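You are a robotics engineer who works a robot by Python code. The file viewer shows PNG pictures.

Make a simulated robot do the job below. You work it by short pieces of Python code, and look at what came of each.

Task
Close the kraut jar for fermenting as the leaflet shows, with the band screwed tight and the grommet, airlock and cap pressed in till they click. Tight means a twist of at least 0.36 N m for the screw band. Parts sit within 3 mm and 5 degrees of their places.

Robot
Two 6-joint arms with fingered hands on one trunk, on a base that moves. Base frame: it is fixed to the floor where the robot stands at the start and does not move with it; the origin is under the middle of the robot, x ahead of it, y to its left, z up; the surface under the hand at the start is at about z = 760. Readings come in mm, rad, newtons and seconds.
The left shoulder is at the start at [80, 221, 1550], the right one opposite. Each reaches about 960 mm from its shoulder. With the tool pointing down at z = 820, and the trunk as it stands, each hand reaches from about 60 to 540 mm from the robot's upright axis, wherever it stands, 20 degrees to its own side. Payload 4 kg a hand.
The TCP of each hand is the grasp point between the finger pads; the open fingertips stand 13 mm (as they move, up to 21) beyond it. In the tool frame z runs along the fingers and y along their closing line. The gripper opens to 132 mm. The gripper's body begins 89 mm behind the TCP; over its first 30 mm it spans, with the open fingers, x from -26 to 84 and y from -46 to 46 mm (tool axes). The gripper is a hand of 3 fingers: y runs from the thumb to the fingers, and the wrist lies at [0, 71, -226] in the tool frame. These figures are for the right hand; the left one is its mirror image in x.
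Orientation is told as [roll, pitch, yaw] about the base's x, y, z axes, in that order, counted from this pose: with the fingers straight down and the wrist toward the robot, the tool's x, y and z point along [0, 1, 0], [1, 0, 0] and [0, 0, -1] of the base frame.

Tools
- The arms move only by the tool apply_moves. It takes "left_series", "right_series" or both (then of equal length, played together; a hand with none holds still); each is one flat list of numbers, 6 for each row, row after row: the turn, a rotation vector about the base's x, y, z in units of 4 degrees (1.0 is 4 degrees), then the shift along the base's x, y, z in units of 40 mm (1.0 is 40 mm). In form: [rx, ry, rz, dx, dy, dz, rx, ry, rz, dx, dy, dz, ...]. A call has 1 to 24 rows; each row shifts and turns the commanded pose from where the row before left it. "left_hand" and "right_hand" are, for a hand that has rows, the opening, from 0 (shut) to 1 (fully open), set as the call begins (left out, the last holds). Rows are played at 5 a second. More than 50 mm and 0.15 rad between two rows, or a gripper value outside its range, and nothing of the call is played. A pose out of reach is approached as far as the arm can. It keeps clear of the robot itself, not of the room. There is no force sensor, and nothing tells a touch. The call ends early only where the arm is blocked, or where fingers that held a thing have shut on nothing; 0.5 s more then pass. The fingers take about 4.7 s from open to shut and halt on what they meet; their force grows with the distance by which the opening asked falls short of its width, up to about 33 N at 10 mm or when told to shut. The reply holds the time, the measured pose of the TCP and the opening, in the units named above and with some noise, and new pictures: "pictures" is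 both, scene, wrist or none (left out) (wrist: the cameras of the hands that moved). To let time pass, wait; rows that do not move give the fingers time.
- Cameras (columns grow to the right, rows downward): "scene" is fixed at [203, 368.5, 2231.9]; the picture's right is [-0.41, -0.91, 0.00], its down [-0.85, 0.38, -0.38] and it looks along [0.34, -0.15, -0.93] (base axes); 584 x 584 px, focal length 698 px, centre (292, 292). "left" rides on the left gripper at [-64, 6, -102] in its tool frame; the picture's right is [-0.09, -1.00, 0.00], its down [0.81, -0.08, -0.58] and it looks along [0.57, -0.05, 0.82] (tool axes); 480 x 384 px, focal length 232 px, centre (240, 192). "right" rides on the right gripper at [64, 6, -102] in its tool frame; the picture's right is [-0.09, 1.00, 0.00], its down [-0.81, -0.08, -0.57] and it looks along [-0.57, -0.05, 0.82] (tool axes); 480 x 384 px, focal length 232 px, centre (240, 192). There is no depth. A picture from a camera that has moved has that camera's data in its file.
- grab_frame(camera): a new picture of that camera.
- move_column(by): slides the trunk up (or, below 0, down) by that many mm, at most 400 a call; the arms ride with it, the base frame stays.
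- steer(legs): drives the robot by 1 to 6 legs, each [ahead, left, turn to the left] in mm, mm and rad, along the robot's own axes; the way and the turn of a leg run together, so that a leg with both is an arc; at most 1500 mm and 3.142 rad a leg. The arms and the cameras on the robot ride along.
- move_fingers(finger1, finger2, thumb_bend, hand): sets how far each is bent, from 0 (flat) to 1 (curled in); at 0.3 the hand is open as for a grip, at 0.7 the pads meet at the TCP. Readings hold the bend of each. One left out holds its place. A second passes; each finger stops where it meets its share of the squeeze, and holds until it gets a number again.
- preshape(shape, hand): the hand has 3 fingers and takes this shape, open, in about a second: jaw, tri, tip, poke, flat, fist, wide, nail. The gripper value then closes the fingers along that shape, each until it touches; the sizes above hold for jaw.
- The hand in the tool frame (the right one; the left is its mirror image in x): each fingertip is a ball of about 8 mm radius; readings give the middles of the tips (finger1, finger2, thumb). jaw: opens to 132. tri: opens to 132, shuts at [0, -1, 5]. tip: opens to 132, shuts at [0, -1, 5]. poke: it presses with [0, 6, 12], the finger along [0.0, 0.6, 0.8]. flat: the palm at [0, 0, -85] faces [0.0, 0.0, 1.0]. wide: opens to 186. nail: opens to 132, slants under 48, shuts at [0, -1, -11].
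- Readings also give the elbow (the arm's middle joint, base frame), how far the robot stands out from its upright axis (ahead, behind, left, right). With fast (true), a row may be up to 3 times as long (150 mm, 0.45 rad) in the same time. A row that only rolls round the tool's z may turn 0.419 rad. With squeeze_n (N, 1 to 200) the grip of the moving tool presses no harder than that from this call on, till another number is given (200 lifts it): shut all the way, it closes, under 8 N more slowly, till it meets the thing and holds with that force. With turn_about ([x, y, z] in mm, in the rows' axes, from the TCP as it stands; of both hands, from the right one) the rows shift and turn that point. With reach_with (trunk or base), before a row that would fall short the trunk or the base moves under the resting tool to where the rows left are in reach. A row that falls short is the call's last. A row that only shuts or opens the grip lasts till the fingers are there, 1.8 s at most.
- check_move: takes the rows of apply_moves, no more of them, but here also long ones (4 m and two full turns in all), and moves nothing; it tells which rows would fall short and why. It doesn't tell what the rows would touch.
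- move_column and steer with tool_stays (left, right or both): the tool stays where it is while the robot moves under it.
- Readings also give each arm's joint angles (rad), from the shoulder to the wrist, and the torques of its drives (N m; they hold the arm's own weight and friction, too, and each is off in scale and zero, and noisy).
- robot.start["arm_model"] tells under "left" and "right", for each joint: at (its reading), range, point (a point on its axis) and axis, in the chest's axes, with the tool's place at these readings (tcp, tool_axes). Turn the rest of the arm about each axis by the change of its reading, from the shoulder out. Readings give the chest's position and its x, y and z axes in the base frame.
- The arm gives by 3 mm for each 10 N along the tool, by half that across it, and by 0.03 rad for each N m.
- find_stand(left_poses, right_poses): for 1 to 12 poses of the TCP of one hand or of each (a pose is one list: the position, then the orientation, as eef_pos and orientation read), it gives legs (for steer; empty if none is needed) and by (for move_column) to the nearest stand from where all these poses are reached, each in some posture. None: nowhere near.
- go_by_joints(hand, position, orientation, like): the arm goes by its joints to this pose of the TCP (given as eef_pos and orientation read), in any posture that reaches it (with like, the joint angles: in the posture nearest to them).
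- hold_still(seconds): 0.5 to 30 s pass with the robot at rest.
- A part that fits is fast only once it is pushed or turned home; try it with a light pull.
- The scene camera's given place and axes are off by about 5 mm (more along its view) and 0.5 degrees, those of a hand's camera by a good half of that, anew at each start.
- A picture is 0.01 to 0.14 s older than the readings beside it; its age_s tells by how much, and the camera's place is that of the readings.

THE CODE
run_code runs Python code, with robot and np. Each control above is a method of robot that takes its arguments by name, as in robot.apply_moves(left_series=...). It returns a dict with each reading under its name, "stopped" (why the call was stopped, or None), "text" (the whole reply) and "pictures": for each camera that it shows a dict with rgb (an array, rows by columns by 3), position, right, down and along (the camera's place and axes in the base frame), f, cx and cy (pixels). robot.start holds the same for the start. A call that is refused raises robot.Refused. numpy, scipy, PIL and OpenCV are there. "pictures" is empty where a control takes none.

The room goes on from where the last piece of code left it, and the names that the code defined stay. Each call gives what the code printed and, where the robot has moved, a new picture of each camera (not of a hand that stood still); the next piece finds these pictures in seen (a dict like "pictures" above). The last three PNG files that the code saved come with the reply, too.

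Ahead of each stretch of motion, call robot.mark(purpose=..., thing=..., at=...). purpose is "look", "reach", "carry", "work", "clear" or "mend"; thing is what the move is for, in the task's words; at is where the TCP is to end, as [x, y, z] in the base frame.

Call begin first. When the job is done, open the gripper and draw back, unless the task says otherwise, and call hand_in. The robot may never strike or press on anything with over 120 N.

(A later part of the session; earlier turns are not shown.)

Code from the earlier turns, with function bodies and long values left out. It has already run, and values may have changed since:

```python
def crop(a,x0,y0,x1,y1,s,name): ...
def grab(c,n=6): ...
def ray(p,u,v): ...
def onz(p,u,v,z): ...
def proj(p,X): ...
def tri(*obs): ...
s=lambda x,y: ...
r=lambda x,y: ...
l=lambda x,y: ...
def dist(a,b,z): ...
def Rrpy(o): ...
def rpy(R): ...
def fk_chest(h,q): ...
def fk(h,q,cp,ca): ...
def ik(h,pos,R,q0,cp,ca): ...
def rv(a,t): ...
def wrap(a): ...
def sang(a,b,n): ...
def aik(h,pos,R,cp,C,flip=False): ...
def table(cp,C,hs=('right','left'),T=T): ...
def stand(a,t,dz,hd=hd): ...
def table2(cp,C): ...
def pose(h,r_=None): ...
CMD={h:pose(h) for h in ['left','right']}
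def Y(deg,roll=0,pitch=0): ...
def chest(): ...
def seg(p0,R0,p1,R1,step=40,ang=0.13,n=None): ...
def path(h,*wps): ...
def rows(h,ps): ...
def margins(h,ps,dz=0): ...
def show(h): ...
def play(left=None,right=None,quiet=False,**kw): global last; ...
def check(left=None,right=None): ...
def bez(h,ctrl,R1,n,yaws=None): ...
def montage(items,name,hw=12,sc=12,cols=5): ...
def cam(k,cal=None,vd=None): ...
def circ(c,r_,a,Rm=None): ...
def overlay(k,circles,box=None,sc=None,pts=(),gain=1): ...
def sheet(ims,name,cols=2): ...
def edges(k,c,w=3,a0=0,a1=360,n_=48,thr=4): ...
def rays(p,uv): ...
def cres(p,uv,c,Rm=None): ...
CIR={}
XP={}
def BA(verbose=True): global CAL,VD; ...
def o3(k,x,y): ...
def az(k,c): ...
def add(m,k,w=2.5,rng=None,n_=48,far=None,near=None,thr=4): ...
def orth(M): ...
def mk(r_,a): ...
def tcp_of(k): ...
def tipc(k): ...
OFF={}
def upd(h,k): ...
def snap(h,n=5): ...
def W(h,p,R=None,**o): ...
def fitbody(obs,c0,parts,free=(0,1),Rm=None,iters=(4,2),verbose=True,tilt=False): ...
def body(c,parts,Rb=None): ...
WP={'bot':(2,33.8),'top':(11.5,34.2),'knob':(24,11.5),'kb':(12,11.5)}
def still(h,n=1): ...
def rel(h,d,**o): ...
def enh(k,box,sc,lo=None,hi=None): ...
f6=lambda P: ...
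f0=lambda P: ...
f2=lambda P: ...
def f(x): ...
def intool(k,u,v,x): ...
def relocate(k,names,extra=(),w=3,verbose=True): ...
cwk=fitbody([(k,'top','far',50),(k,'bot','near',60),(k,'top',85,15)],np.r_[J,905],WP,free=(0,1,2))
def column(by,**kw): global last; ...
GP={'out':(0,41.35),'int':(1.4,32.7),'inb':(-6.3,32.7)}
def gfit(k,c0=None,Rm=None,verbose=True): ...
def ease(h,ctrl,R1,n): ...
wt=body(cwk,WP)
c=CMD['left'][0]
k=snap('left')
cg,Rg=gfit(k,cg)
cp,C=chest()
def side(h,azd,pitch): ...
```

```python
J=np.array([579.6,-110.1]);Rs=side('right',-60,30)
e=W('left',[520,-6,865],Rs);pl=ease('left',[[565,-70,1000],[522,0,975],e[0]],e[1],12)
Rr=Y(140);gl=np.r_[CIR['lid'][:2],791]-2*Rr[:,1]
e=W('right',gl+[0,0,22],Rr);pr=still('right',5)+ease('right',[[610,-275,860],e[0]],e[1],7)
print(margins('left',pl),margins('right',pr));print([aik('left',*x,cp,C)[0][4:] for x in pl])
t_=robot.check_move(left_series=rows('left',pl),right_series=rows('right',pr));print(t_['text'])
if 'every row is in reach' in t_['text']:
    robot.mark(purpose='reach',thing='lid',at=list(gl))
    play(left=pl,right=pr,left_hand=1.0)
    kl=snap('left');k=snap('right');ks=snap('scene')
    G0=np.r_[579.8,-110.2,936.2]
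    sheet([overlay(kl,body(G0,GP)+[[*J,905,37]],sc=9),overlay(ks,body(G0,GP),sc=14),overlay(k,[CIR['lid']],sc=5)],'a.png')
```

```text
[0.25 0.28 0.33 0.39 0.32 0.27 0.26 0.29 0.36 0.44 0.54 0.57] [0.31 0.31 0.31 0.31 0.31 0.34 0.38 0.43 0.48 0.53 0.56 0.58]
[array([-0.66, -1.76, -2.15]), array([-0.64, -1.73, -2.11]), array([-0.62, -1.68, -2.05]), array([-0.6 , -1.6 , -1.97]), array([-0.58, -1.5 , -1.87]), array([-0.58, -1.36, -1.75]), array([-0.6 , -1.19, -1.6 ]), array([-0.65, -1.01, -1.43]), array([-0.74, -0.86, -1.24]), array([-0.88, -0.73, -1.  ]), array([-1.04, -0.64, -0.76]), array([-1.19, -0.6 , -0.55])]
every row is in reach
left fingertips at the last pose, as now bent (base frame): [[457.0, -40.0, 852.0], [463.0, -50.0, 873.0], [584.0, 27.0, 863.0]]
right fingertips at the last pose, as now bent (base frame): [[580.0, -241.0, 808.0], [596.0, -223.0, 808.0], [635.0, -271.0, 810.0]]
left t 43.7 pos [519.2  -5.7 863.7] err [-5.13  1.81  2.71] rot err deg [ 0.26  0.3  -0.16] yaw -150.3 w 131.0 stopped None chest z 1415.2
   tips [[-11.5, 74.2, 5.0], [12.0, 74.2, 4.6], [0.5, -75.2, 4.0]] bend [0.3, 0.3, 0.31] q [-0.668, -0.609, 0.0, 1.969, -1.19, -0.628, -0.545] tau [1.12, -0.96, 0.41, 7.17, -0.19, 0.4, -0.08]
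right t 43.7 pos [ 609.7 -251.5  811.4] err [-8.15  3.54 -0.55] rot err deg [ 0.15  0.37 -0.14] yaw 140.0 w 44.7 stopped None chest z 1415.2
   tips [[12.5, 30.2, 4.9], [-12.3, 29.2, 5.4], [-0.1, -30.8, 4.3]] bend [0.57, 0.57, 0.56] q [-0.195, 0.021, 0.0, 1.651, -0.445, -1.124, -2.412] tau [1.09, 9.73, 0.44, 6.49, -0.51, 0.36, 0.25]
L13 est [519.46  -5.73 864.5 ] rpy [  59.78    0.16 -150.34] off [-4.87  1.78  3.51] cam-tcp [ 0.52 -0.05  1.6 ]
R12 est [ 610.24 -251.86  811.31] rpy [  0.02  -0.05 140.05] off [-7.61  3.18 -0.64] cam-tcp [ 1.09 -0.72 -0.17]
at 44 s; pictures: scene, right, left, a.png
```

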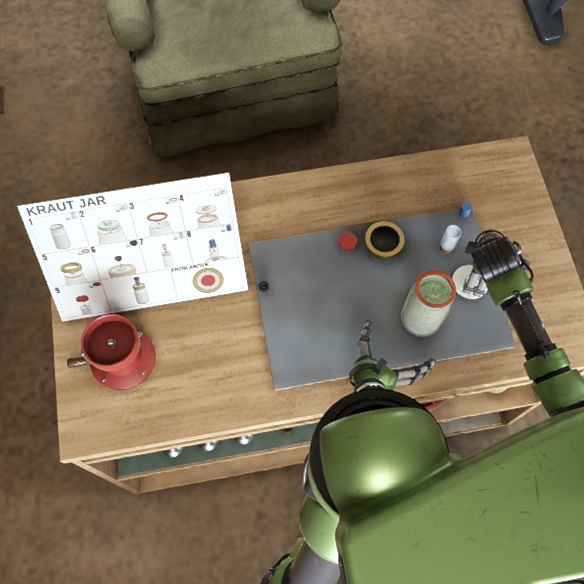

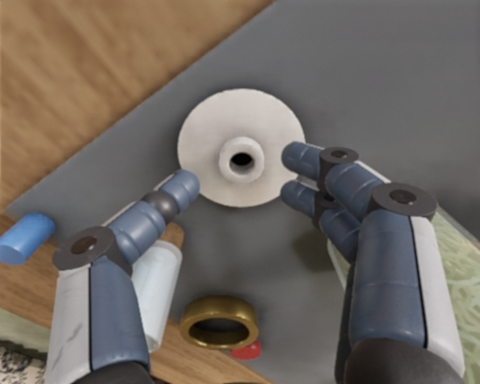

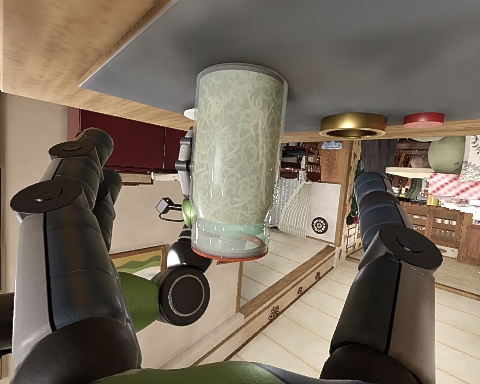

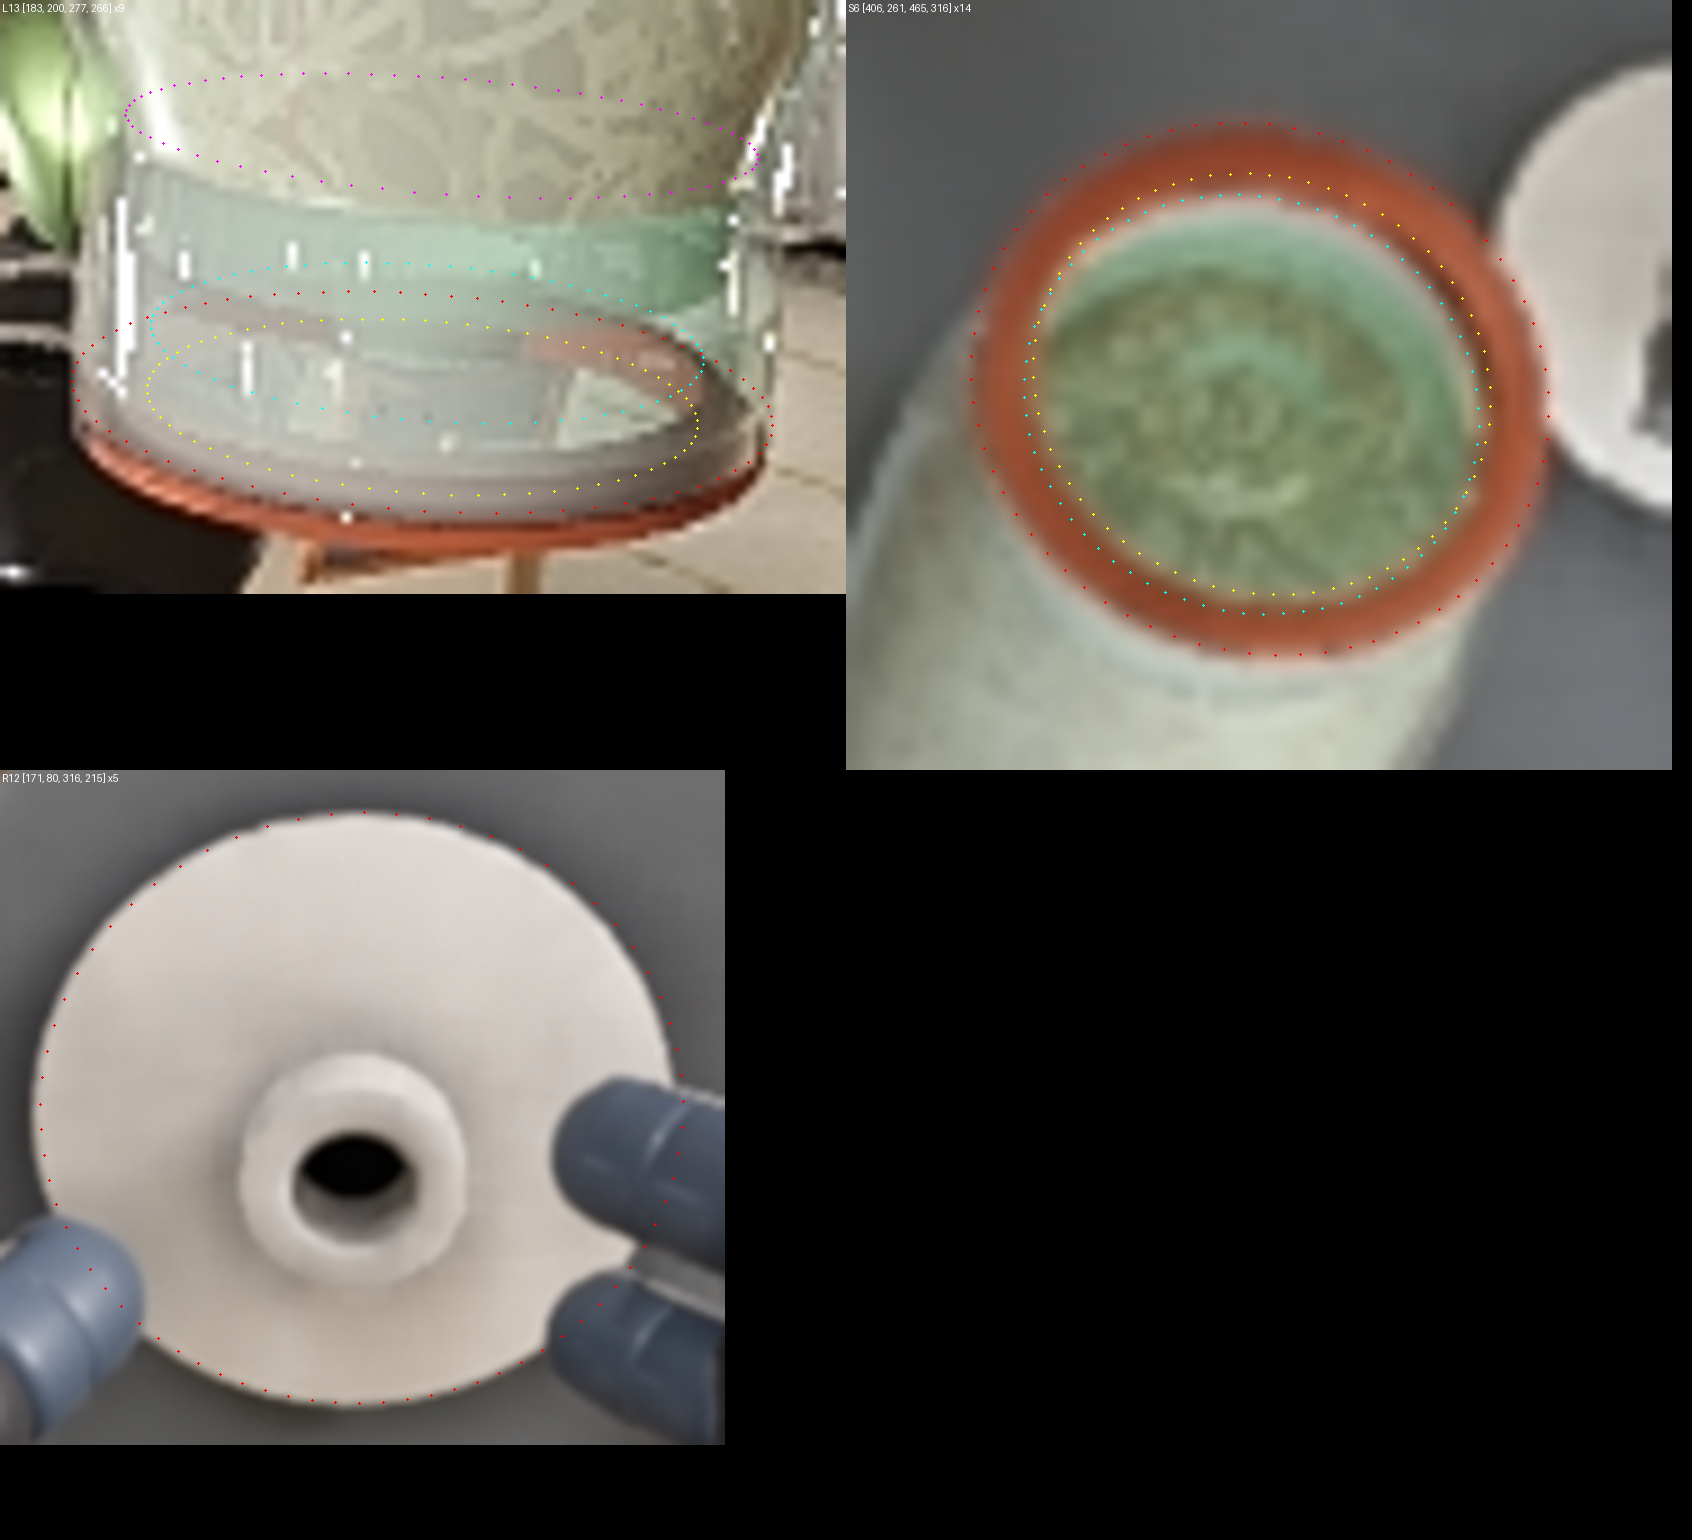

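```python
montage([('L13',80,87)],'b.png',hw=12,sc=20)
bc=CIR['bin'];cc=CIR['cap']
sheet([overlay('L13',[[bc[0],bc[1],bc[2],45.5],[bc[0],bc[1],767.5,45.5],cc,[cc[0],cc[1],767.5,21]],sc=10)],'a.png');print(proj(cam('L13'),XP['A']))
LP={'disc':(0,41.5),'bossT':(11,14),'bossB':(1,14),'hole':(11,7.6)}
sheet([overlay(k_,body(CIR['lid'][:3],LP)[1:],sc=s_) for k_,s_ in [('R12',10),('R4',10),('R6',14),('L8',16)]],'c.png')
```

```text
[77.43 84.76]
at 44 s; pictures: a.png, c.png
```

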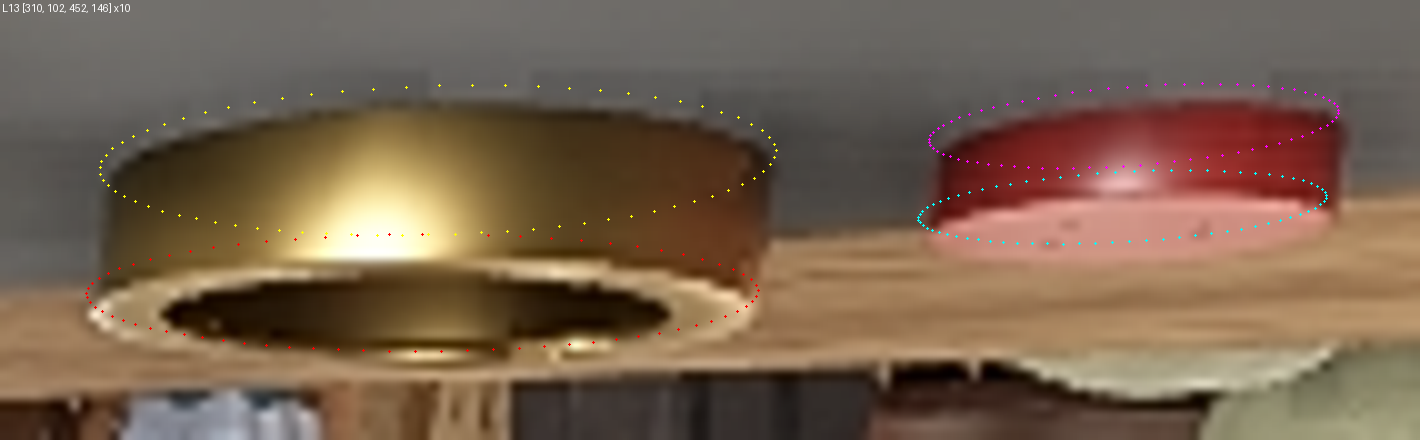

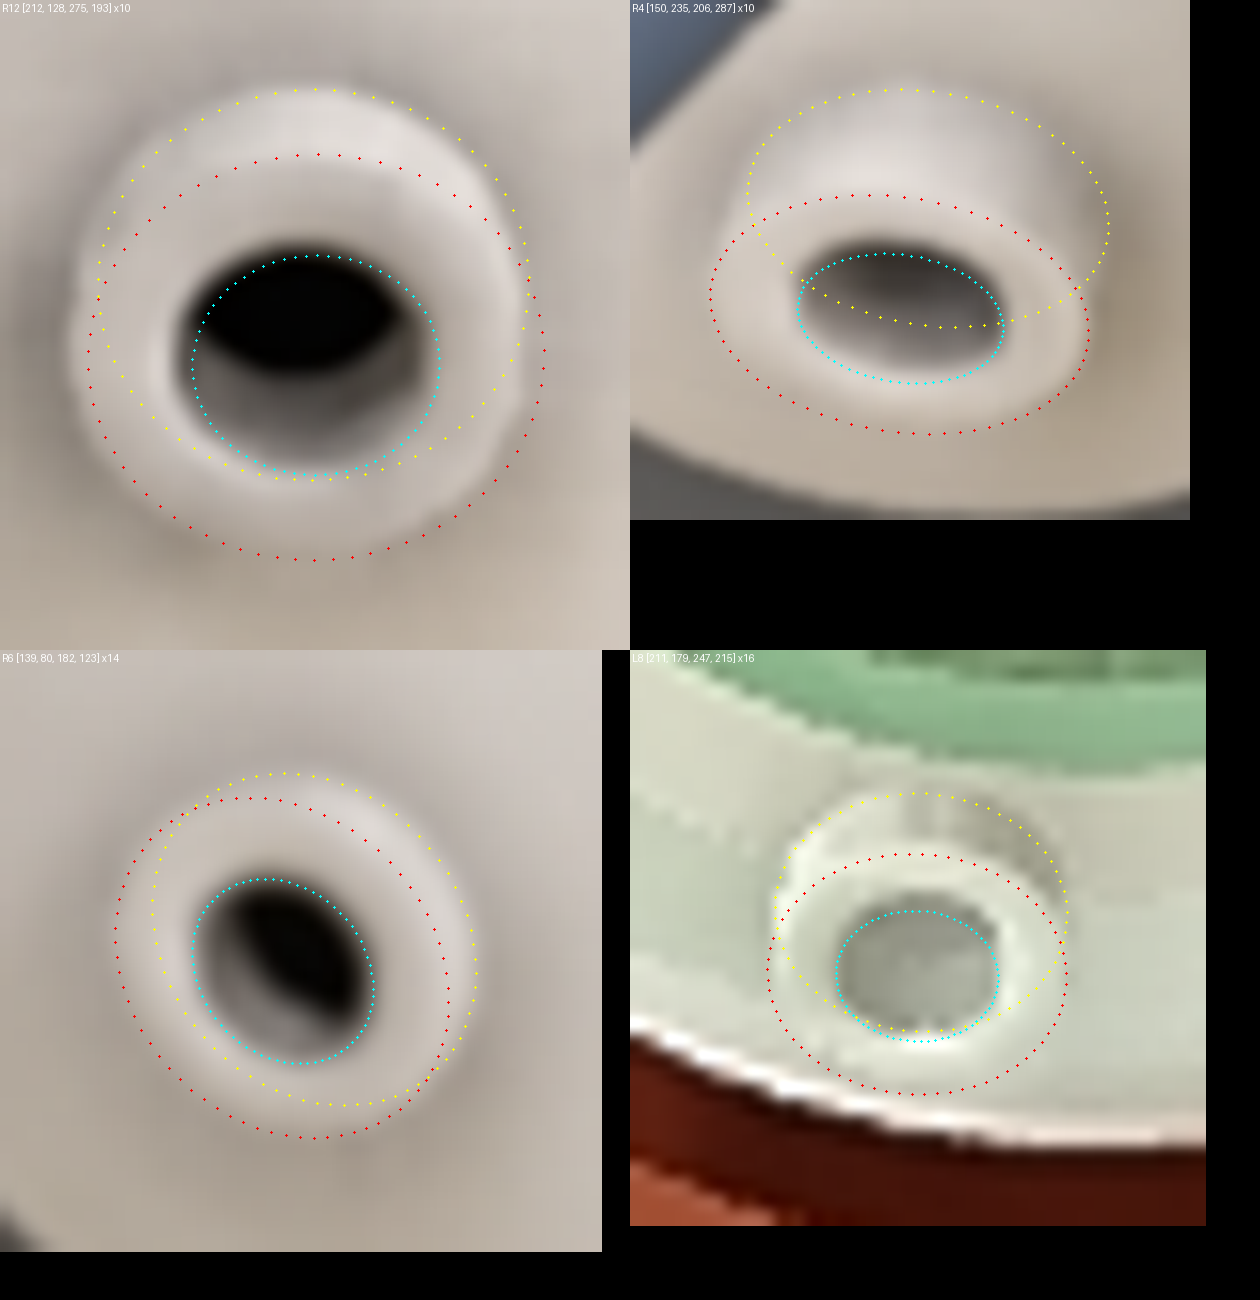

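```python
p,R=relocate('R12',['lid','bin','float'])
LP={'disc':(0,41.5),'bossT':(10.5,14),'bossB':(1,14),'hole':(10,7.7)}
gl=np.r_[CIR['lid'][:2],790.5]-2.3*Rr[:,1]-0.5*Rr[:,0]
play(right=path('right',W('right',gl,None,n=3)),right_hand=0.28)
k=snap('right');p,R=relocate(k,['lid','bin','float']);print(R.T@(CIR['lid'][:3]-p))
play(right=still('right',1),right_hand=0,squeeze_n=12)
k=snap('right');p,R=relocate(k,['lid','bin','float']);print(R.T@(CIR['lid'][:3]-p))
sheet([overlay(k,body(CIR['lid'][:3],LP),sc=6)],'a.png')
```

```text
reloc R12 [ 0.72 -0.31  0.44  0.51  0.77  2.03] tcp [ 610.17 -251.67  810.66] [ -0.    -0.09 140.06] reading [-0.47  0.17  0.74] [0.19, 0.36, 0.12]
right t 44.7 pos [ 612.4 -251.1  793.7] err [-6.85  4.08  1.91] rot err deg [ 0.15  0.37 -0.14] yaw 140.0 w 37.5 stopped None chest z 1415.2
   tips [[11.8, 25.7, 5.1], [-11.6, 25.3, 5.1], [-0.1, -27.2, 3.6]] bend [0.59, 0.59, 0.59] q [-0.195, 0.028, 0.0, 1.59, -0.457, -1.077, -2.386] tau [1.13, 9.72, -0.15, 6.31, -0.4, 0.48, 0.25]
R13 est [ 612.85 -251.72  793.67] rpy [  0.05  -0.06 139.97] off [-6.39  3.46  1.88] cam-tcp [ 0.91 -1.23 -0.06]
reloc R13 [ 1.08 -0.45 -0.02  0.72  0.8  -0.07] tcp [ 612.16 -251.82  793.36] [  0.09  -0.04 139.99] reading [0.24 0.72 0.34] [0.16, 0.45]
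[ 0.85  2.76 18.21]
right t 46.3 pos [ 612.4 -250.6  793.7] err [-6.85  4.58  1.91] rot err deg [ 0.08  0.28 -0.14] yaw 140.0 w 20.2 stopped None chest z 1415.2
   tips [[11.8, 17.6, 4.7], [-12.4, 15.2, 5.2], [-0.9, -17.8, 2.5]] bend [0.64, 0.65, 0.64] q [-0.197, 0.028, 0.0, 1.59, -0.459, -1.075, -2.384] tau [0.86, 9.22, 0.1, 6.36, -0.46, 0.29, 0.31]
R14 est [ 612.85 -251.25  793.68] rpy [  0.05   0.04 139.98] off [-6.4   3.92  1.89] cam-tcp [ 0.9  -1.31 -0.05]
reloc R14 [ 1.43 -0.25  0.53  0.41  0.59  0.69] tcp [ 612.28 -250.8   793.04] [  0.07   0.03 139.97] reading [0.12 0.2  0.66] [0.38, 0.44]
[ 1.71  2.22 17.9 ]
at 46 s; pictures: scene, right, a.png
```

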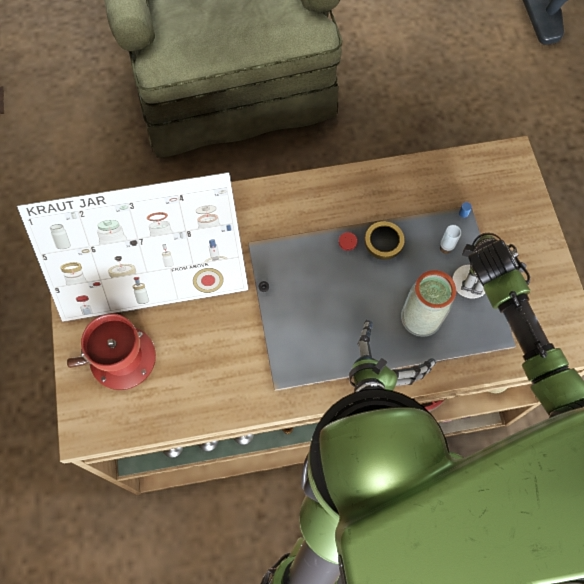

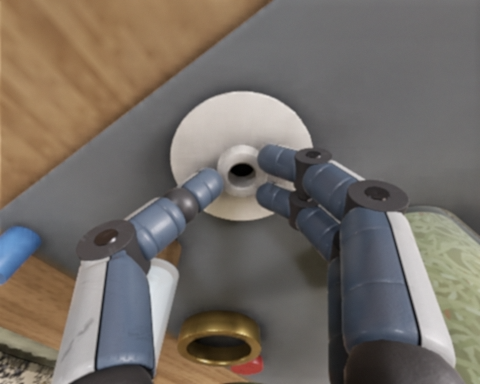

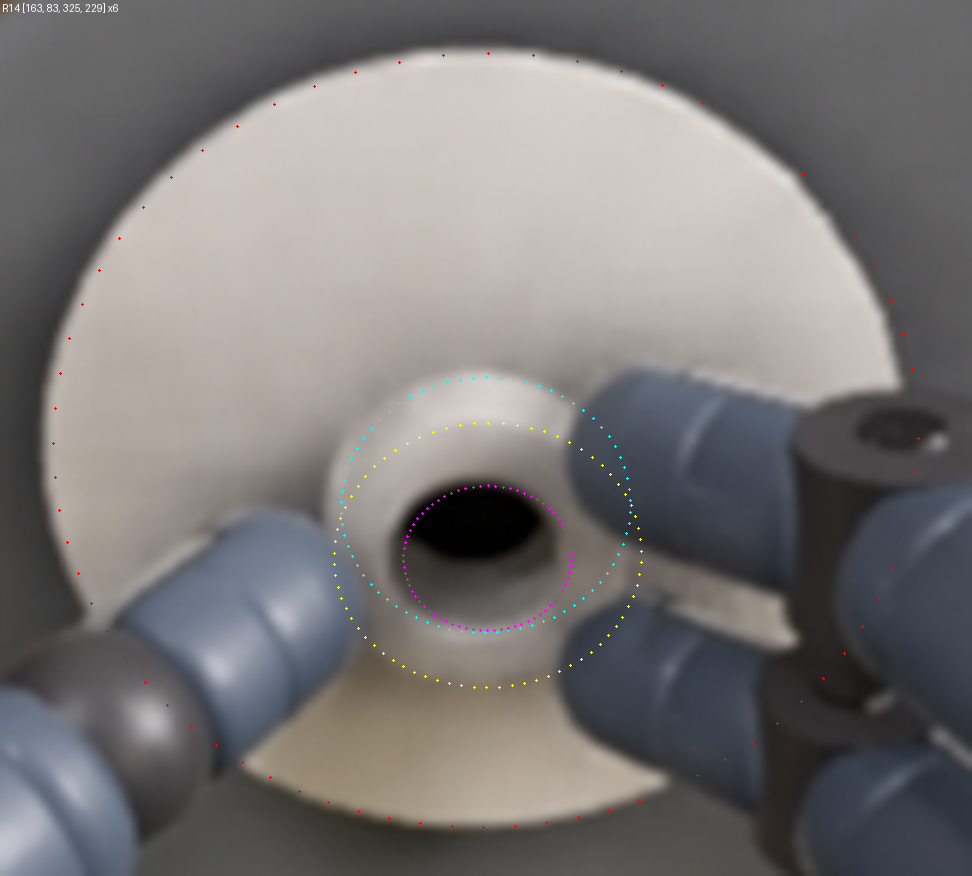

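```python
robot.mark(purpose='mend',thing='lid',at=list(gl))
play(right=still('right',1)+rel('right',[0,0,-3],n=1),right_hand=0.225)
k=snap('right');p,R=relocate(k,['bin','float'])
play(right=still('right',1),right_hand=0,squeeze_n=12)
k=snap('right');p,R=tcp_of(k)
def lfit(k,c0=None,tilt=True):
    p,R=tcp_of(k)
    o=fitbody([(k,'disc','far',25),(k,'disc','near',72),(k,'disc',85,20),(k,'hole','near',80)],p+R@[1,2,15] if c0 is None else c0,LP,free=(0,1,2),tilt=tilt,iters=(4,2,1.5))
    c,Rb=o if tilt else (o,np.eye(3))
    print(k,'in tool',R.T@(c-p),np.degrees(R.T@Rb[:,2])[:2]);return c,Rb
lfit('R13',CIR['lid'][:3]);cl,Rb=lfit(k)
sheet([overlay(k,body(cl,LP,Rb),sc=6)],'a.png')
```

```text
right t 47.7 pos [ 611.9 -252.1  791.6] err [-7.35  3.08  2.81] rot err deg [ 0.2   0.33 -0.14] yaw 140.0 w 30.6 stopped None chest z 1415.2
   tips [[11.9, 23.6, 4.7], [-11.6, 23.7, 5.2], [1.0, -23.0, 4.6]] bend [0.61, 0.61, 0.61] q [-0.194, 0.03, 0.0, 1.58, -0.457, -1.068, -2.384] tau [1.6, 10.24, 0.34, 5.08, -0.28, 0.48, 0.22]
R15 est [ 612.23 -252.79  792.22] rpy [  0.02  -0.1  139.99] off [-7.02  2.38  3.43] cam-tcp [ 0.66 -1.39  1.24]
reloc R15 [ 0.55 -1.04  0.69  0.89  0.5  -0.26] tcp [ 611.73 -253.44  791.62] [  0.1   -0.11 140.04] reading [ 0.17  1.34 -0.02] [0.41]
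right t 48.8 pos [ 611.9 -252.2  791.1] err [-7.35  2.98  2.31] rot err deg [ 0.15  0.37 -0.14] yaw 140.0 w 22.8 stopped None chest z 1415.1
   tips [[12.4, 18.7, 4.4], [-12.5, 17.1, 5.4], [0.3, -18.7, 3.0]] bend [0.64, 0.65, 0.63] q [-0.194, 0.03, 0.0, 1.58, -0.457, -1.068, -2.384] tau [0.54, 9.58, -0.01, 5.27, -0.46, 0.24, 0.27]
R16 est [ 612.76 -252.69  791.22] rpy [  0.1   -0.09 140.03] off [-6.49  2.49  2.43] cam-tcp [ 1.72 -0.98  0.24]
fit [ 609.54 -250.67  774.65] axis [-0.64 -0.35] [('R13', 'disc', 8, 0.0, 0.01), ('R13', 'disc', 24, 0.01, 0.19), ('R13', 'disc', 6, -0.03, 0.05), ('R13', 'hole', 26, 0.01, 0.09)]
R13 in tool [ 0.77  2.73 18.71] [0.77 0.3 ]
fit [ 611.38 -253.28  775.46] axis [-0.4  -0.52] [('R16', 'disc', 8, -0.02, 0.05), ('R16', 'disc', 24, 0.0, 0.12), ('R16', 'disc', 8, -0.04, 0.09), ('R16', 'hole', 26, 0.01, 0.1)]
R16 in tool [ 1.47  1.64 15.88] [0.79 0.04]
at 49 s; pictures: scene, a.png
```

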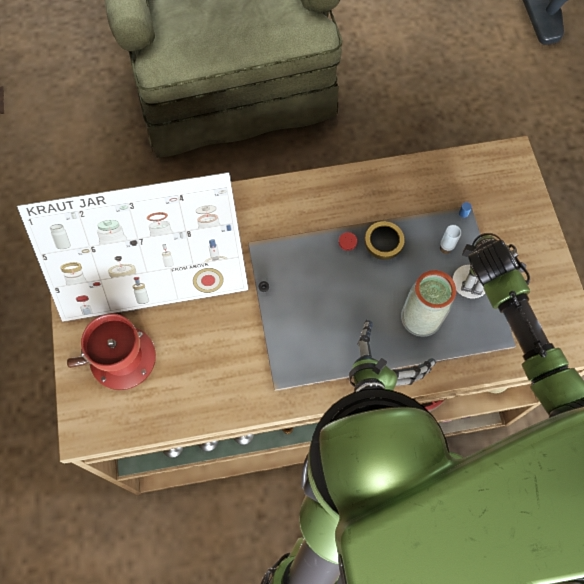

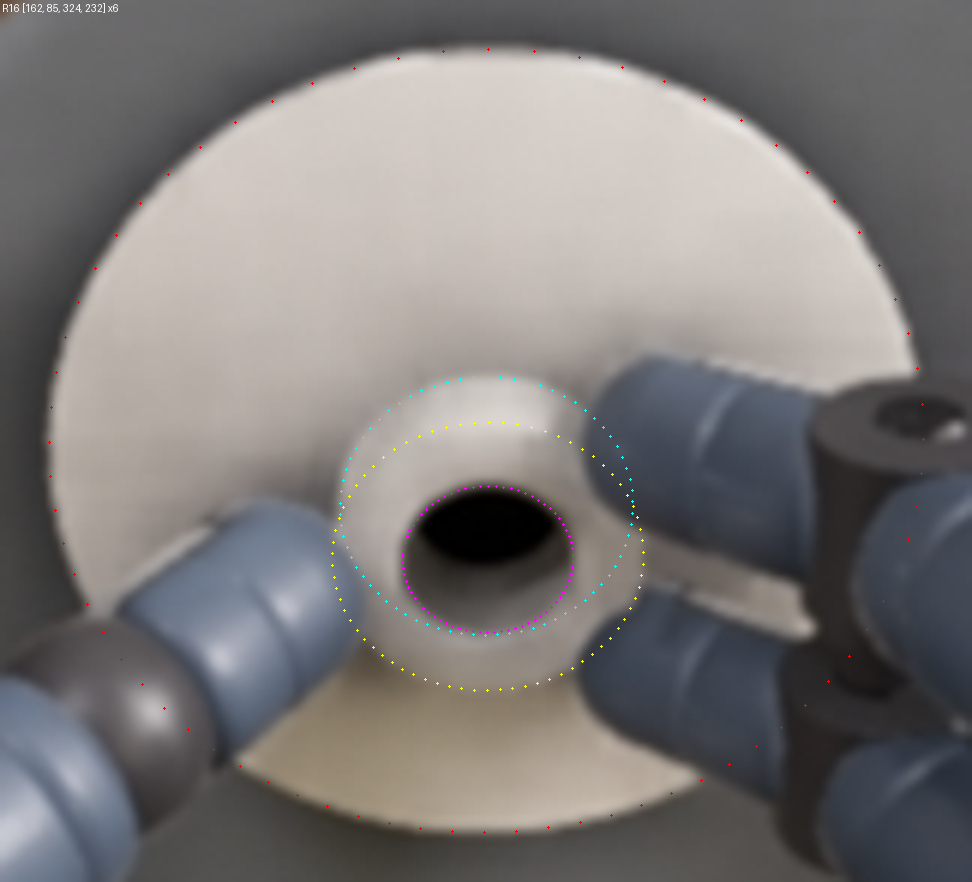

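```python
robot.mark(purpose='carry',thing='lid',at=[581,-110,955])
hl=np.array([1.5,1.6,15.6]);Rr=Y(138);OFF['right']=np.array([-6.5,2.8,1.5])
e=W('right',np.r_[G0[:2],958]-Rr@hl,Rr);c=CMD['right'][0]
pr=ease('right',[c+[0,0,130],[612,-240,1000],[595,-160,990],e[0]],e[1],13)
print([np.round(x[0]+OFF['right']).tolist() for x in pr],margins('right',pr).min())
for x in pr:
    q=x[0]+OFF['right'];assert np.linalg.norm(q[:2]-J)>105 or q[2]-24>946,q
play(right=pr)
k=snap('right');kl=snap('left');p,R=relocate(k,['bin','float'])
cl,Rb=lfit(k)
sheet([overlay(k,body(cl,LP,Rb)+body(G0,GP)[:1],sc=6),overlay(kl,body(cl,LP,Rb)[:1]+body(G0,GP)[:1],box=[175,215,285,305],sc=9)],'a.png')
```

```text
[[613.0, -252.0, 813.0], [612.0, -251.0, 844.0], [611.0, -248.0, 876.0], [610.0, -243.0, 905.0], [607.0, -234.0, 932.0], [604.0, -222.0, 955.0], [600.0, -205.0, 971.0], [596.0, -187.0, 980.0], [592.0, -167.0, 984.0], [588.0, -149.0, 983.0], [586.0, -133.0, 980.0], [583.0, -119.0, 977.0], [582.0, -110.0, 974.0]] 0.3078312661181104
right t 51.9 pos [ 582.7 -111.2  973.6] err [-5.79  1.76  1.5 ] rot err deg [0.28 0.23 0.34] yaw 138.4 w 22.6 stopped None chest z 1415.2
   tips [[12.4, 18.7, 4.4], [-12.5, 17.1, 5.4], [0.3, -18.7, 3.0]] bend [0.64, 0.65, 0.63] q [-0.574, 0.099, 0.0, 2.047, -0.6, -1.721, -2.307] tau [1.19, 11.4, 0.53, 5.6, -0.35, 0.36, 0.24]
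R17 est [ 582.37 -110.81  973.96] rpy [ -0.21  -0.   138.38] off [-6.12  2.15  1.86] cam-tcp [-0.66  0.79  0.71]
L14 est [519.51  -5.43 864.5 ] rpy [  59.89    0.15 -150.37] off [-4.82  2.08  3.51] cam-tcp [ 0.62 -0.05  1.61]
reloc R17 [ 0.43  0.06  0.06 -0.16  0.48 -0.09] tcp [ 581.78 -109.98  974.31] [ -0.2   -0.03 138.36] reading [ 0.92 -1.22 -0.71] [0.15]
fit [ 579.64 -109.97  957.4 ] axis [-1.75 -0.8 ] [('R17', 'disc', 8, 0.04, 0.23), ('R17', 'disc', 24, 0.02, 0.12), ('R17', 'disc', 8, -0.09, 0.14), ('R17', 'hole', 26, -0.04, 0.19)]
R17 in tool [ 1.47  1.6  16.9 ] [1.56 0.8 ]
at 52 s; pictures: scene, right, a.png
```

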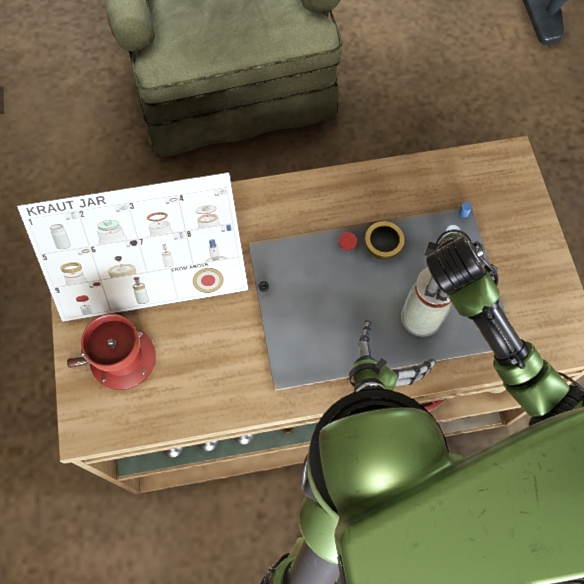

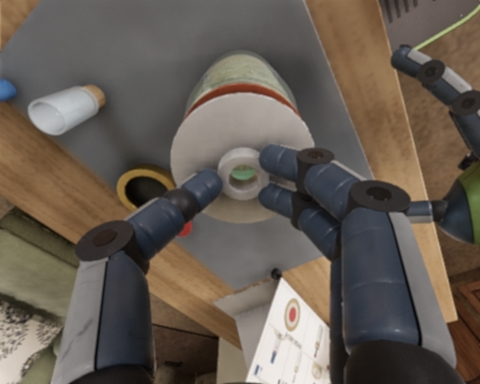

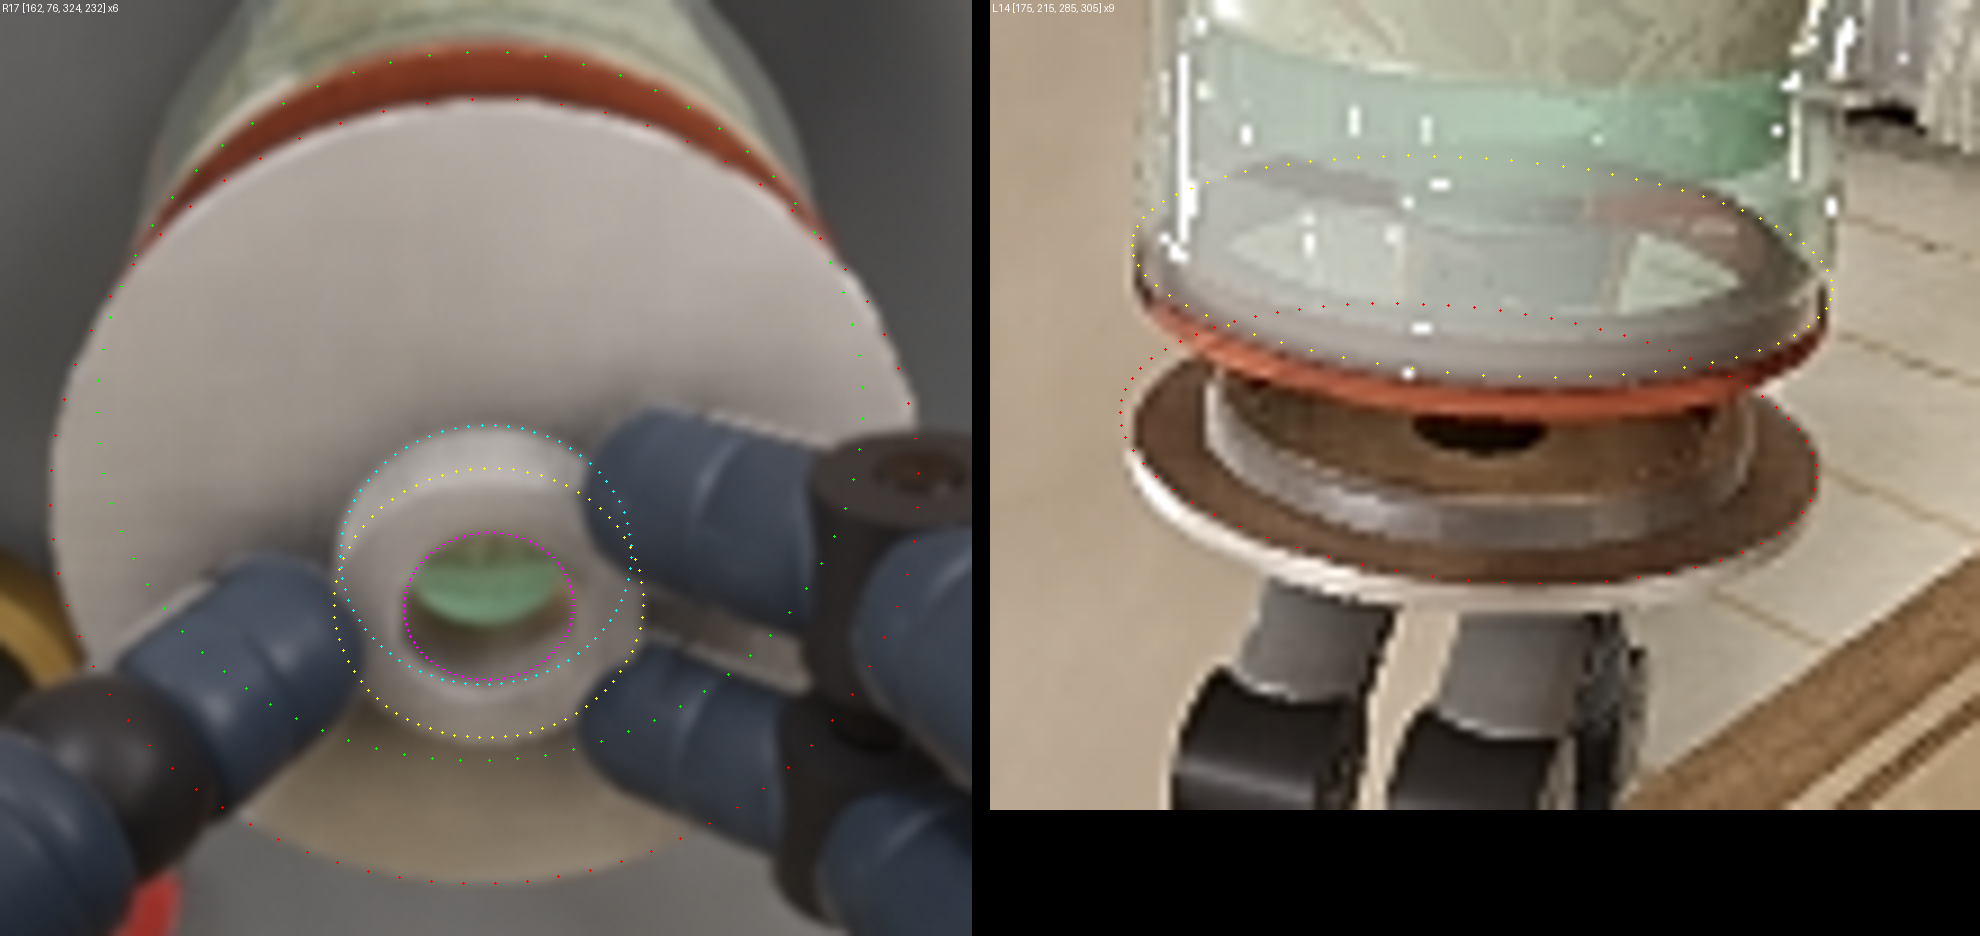

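```python
GP2={'b':(-1.3,41.1),'t':(1.4,41.1)};LP2={'b':(-1.5,41.3),'t':(1.2,41.3)}
def lidoff(k,kl,cl):
    g1=fitbody([(k,'b','near',50)],G0,GP2,verbose=True)
    l1=fitbody([(k,'b','near',50)],cl,LP2,verbose=True)
    g2=fitbody([(kl,'t','near',85),(kl,'b','near',60)],G0+[0,0,3],GP2,free=(0,2),iters=(1.5,1))
    l2=fitbody([(kl,'b','near',100),(kl,'t','near',70)],np.r_[cl[0],G0[1],cl[2]+2],LP2,free=(0,2),iters=(1.5,1))
    print('right cam: gasket-lid',(g1-l1),' left cam lateral(30deg)',(g2-l2)[0]*.866,'dz',(g2-l2)[2])
    sheet([overlay(k,body(l1,LP2)[:1]+body(g1,GP2)[:1],sc=6),overlay(kl,body(l2,LP2)+body(g2,GP2),box=[175,215,285,305],sc=9)],'a.png')
lidoff(k,kl,cl)
```

```text
fit [ 579.39 -110.33  936.2 ] axis [0. 0.] [('R17', 'b', 16, 0.02, 0.23)]
fit [ 579.61 -110.09  957.4 ] axis [0. 0.] [('R17', 'b', 16, -0.01, 0.12)]
fit [ 579.92 -110.2   938.93] axis [0. 0.] [('L14', 't', 28, 0.12, 0.14), ('L14', 'b', 14, -0.47, 0.52)]
fit [ 581.12 -110.2   959.93] axis [0. 0.] [('L14', 'b', 33, -0.12, 0.13), ('L14', 't', 21, 0.05, 0.17)]
right cam: gasket-lid [ -0.22  -0.24 -21.2 ]  left cam lateral(30deg) -1.03837139709034 dz -20.998200088547605
at 52 s; pictures: a.png
```

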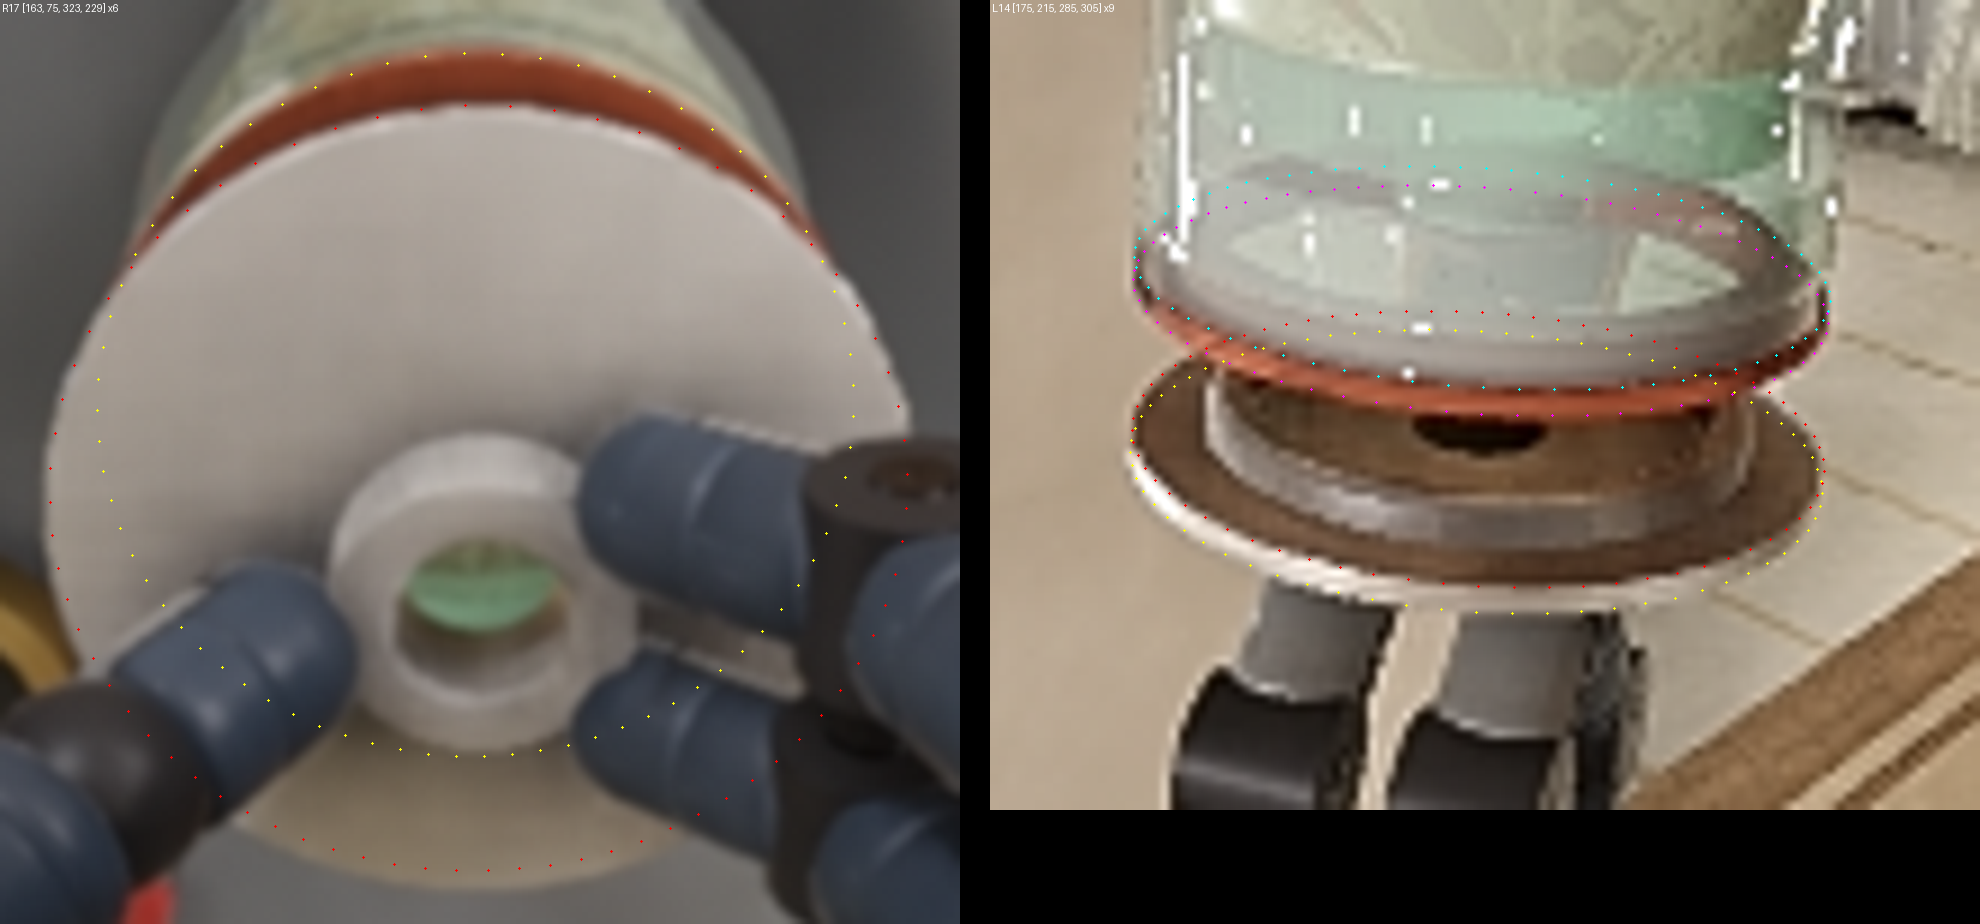

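```python
play(right=rel('right',[-.6,-.45,-11],n=2))
k=snap('right');kl=snap('left');p,R=relocate(k,['bin','float'])
cl,Rb=lfit(k);lidoff(k,kl,cl)
```

```text
right t 53.0 pos [ 580.7 -109.9  962.2] err [-7.19  3.51  1.1 ] rot err deg [ 0.25  0.02 -0.12] yaw 138.0 w 22.6 stopped None chest z 1415.2
   tips [[12.4, 18.7, 4.4], [-12.5, 17.1, 5.4], [0.3, -18.7, 3.0]] bend [0.64, 0.65, 0.63] q [-0.576, 0.082, 0.0, 2.03, -0.602, -1.693, -2.281] tau [0.6, 10.42, 0.19, 5.85, -0.44, 0.22, 0.2]
R18 est [ 581.82 -110.23  962.87] rpy [ -0.36   0.18 138.01] off [-6.07  3.18  1.77] cam-tcp [ 2.25 -0.65  1.34]
L15 est [519.56  -5.53 864.5 ] rpy [  59.86    0.12 -150.34] off [-4.77  1.98  3.51] cam-tcp [ 0.52 -0.05  1.61]
reloc R18 [ 0.98 -1.14  0.27  1.26  1.25  0.46] tcp [ 581.52 -110.33  962.58] [ -0.31   0.11 138.06] reading [-0.82  0.43 -0.38] [0.14]
fit [ 579.51 -110.2   945.3 ] axis [-2.51 -0.53] [('R18', 'disc', 8, 0.08, 0.3), ('R18', 'disc', 24, 0.06, 0.23), ('R18', 'disc', 8, -0.11, 0.11), ('R18', 'hole', 23, -0.05, 0.25)]
R18 in tool [ 1.34  1.61 17.27] [1.76 1.4 ]
fit [ 580.47 -109.24  936.2 ] axis [0. 0.] [('R18', 'b', 16, -0.13, 0.32)]
fit [ 579.5 -110.3  945.3] axis [0. 0.] [('R18', 'b', 16, -0.0, 0.12)]
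fit [ 579.86 -110.2   939.07] axis [0. 0.] [('L15', 't', 24, 0.16, 0.17), ('L15', 'b', 17, -0.72, 0.72)]
fit [ 580.35 -110.2   948.07] axis [0. 0.] [('L15', 'b', 31, -0.11, 0.11), ('L15', 't', 20, 0.09, 0.15)]
right cam: gasket-lid [ 0.97  1.06 -9.1 ]  left cam lateral(30deg) -0.4247002001191588 dz -8.998075334918894
at 53 s; pictures: scene, right, a.png
```

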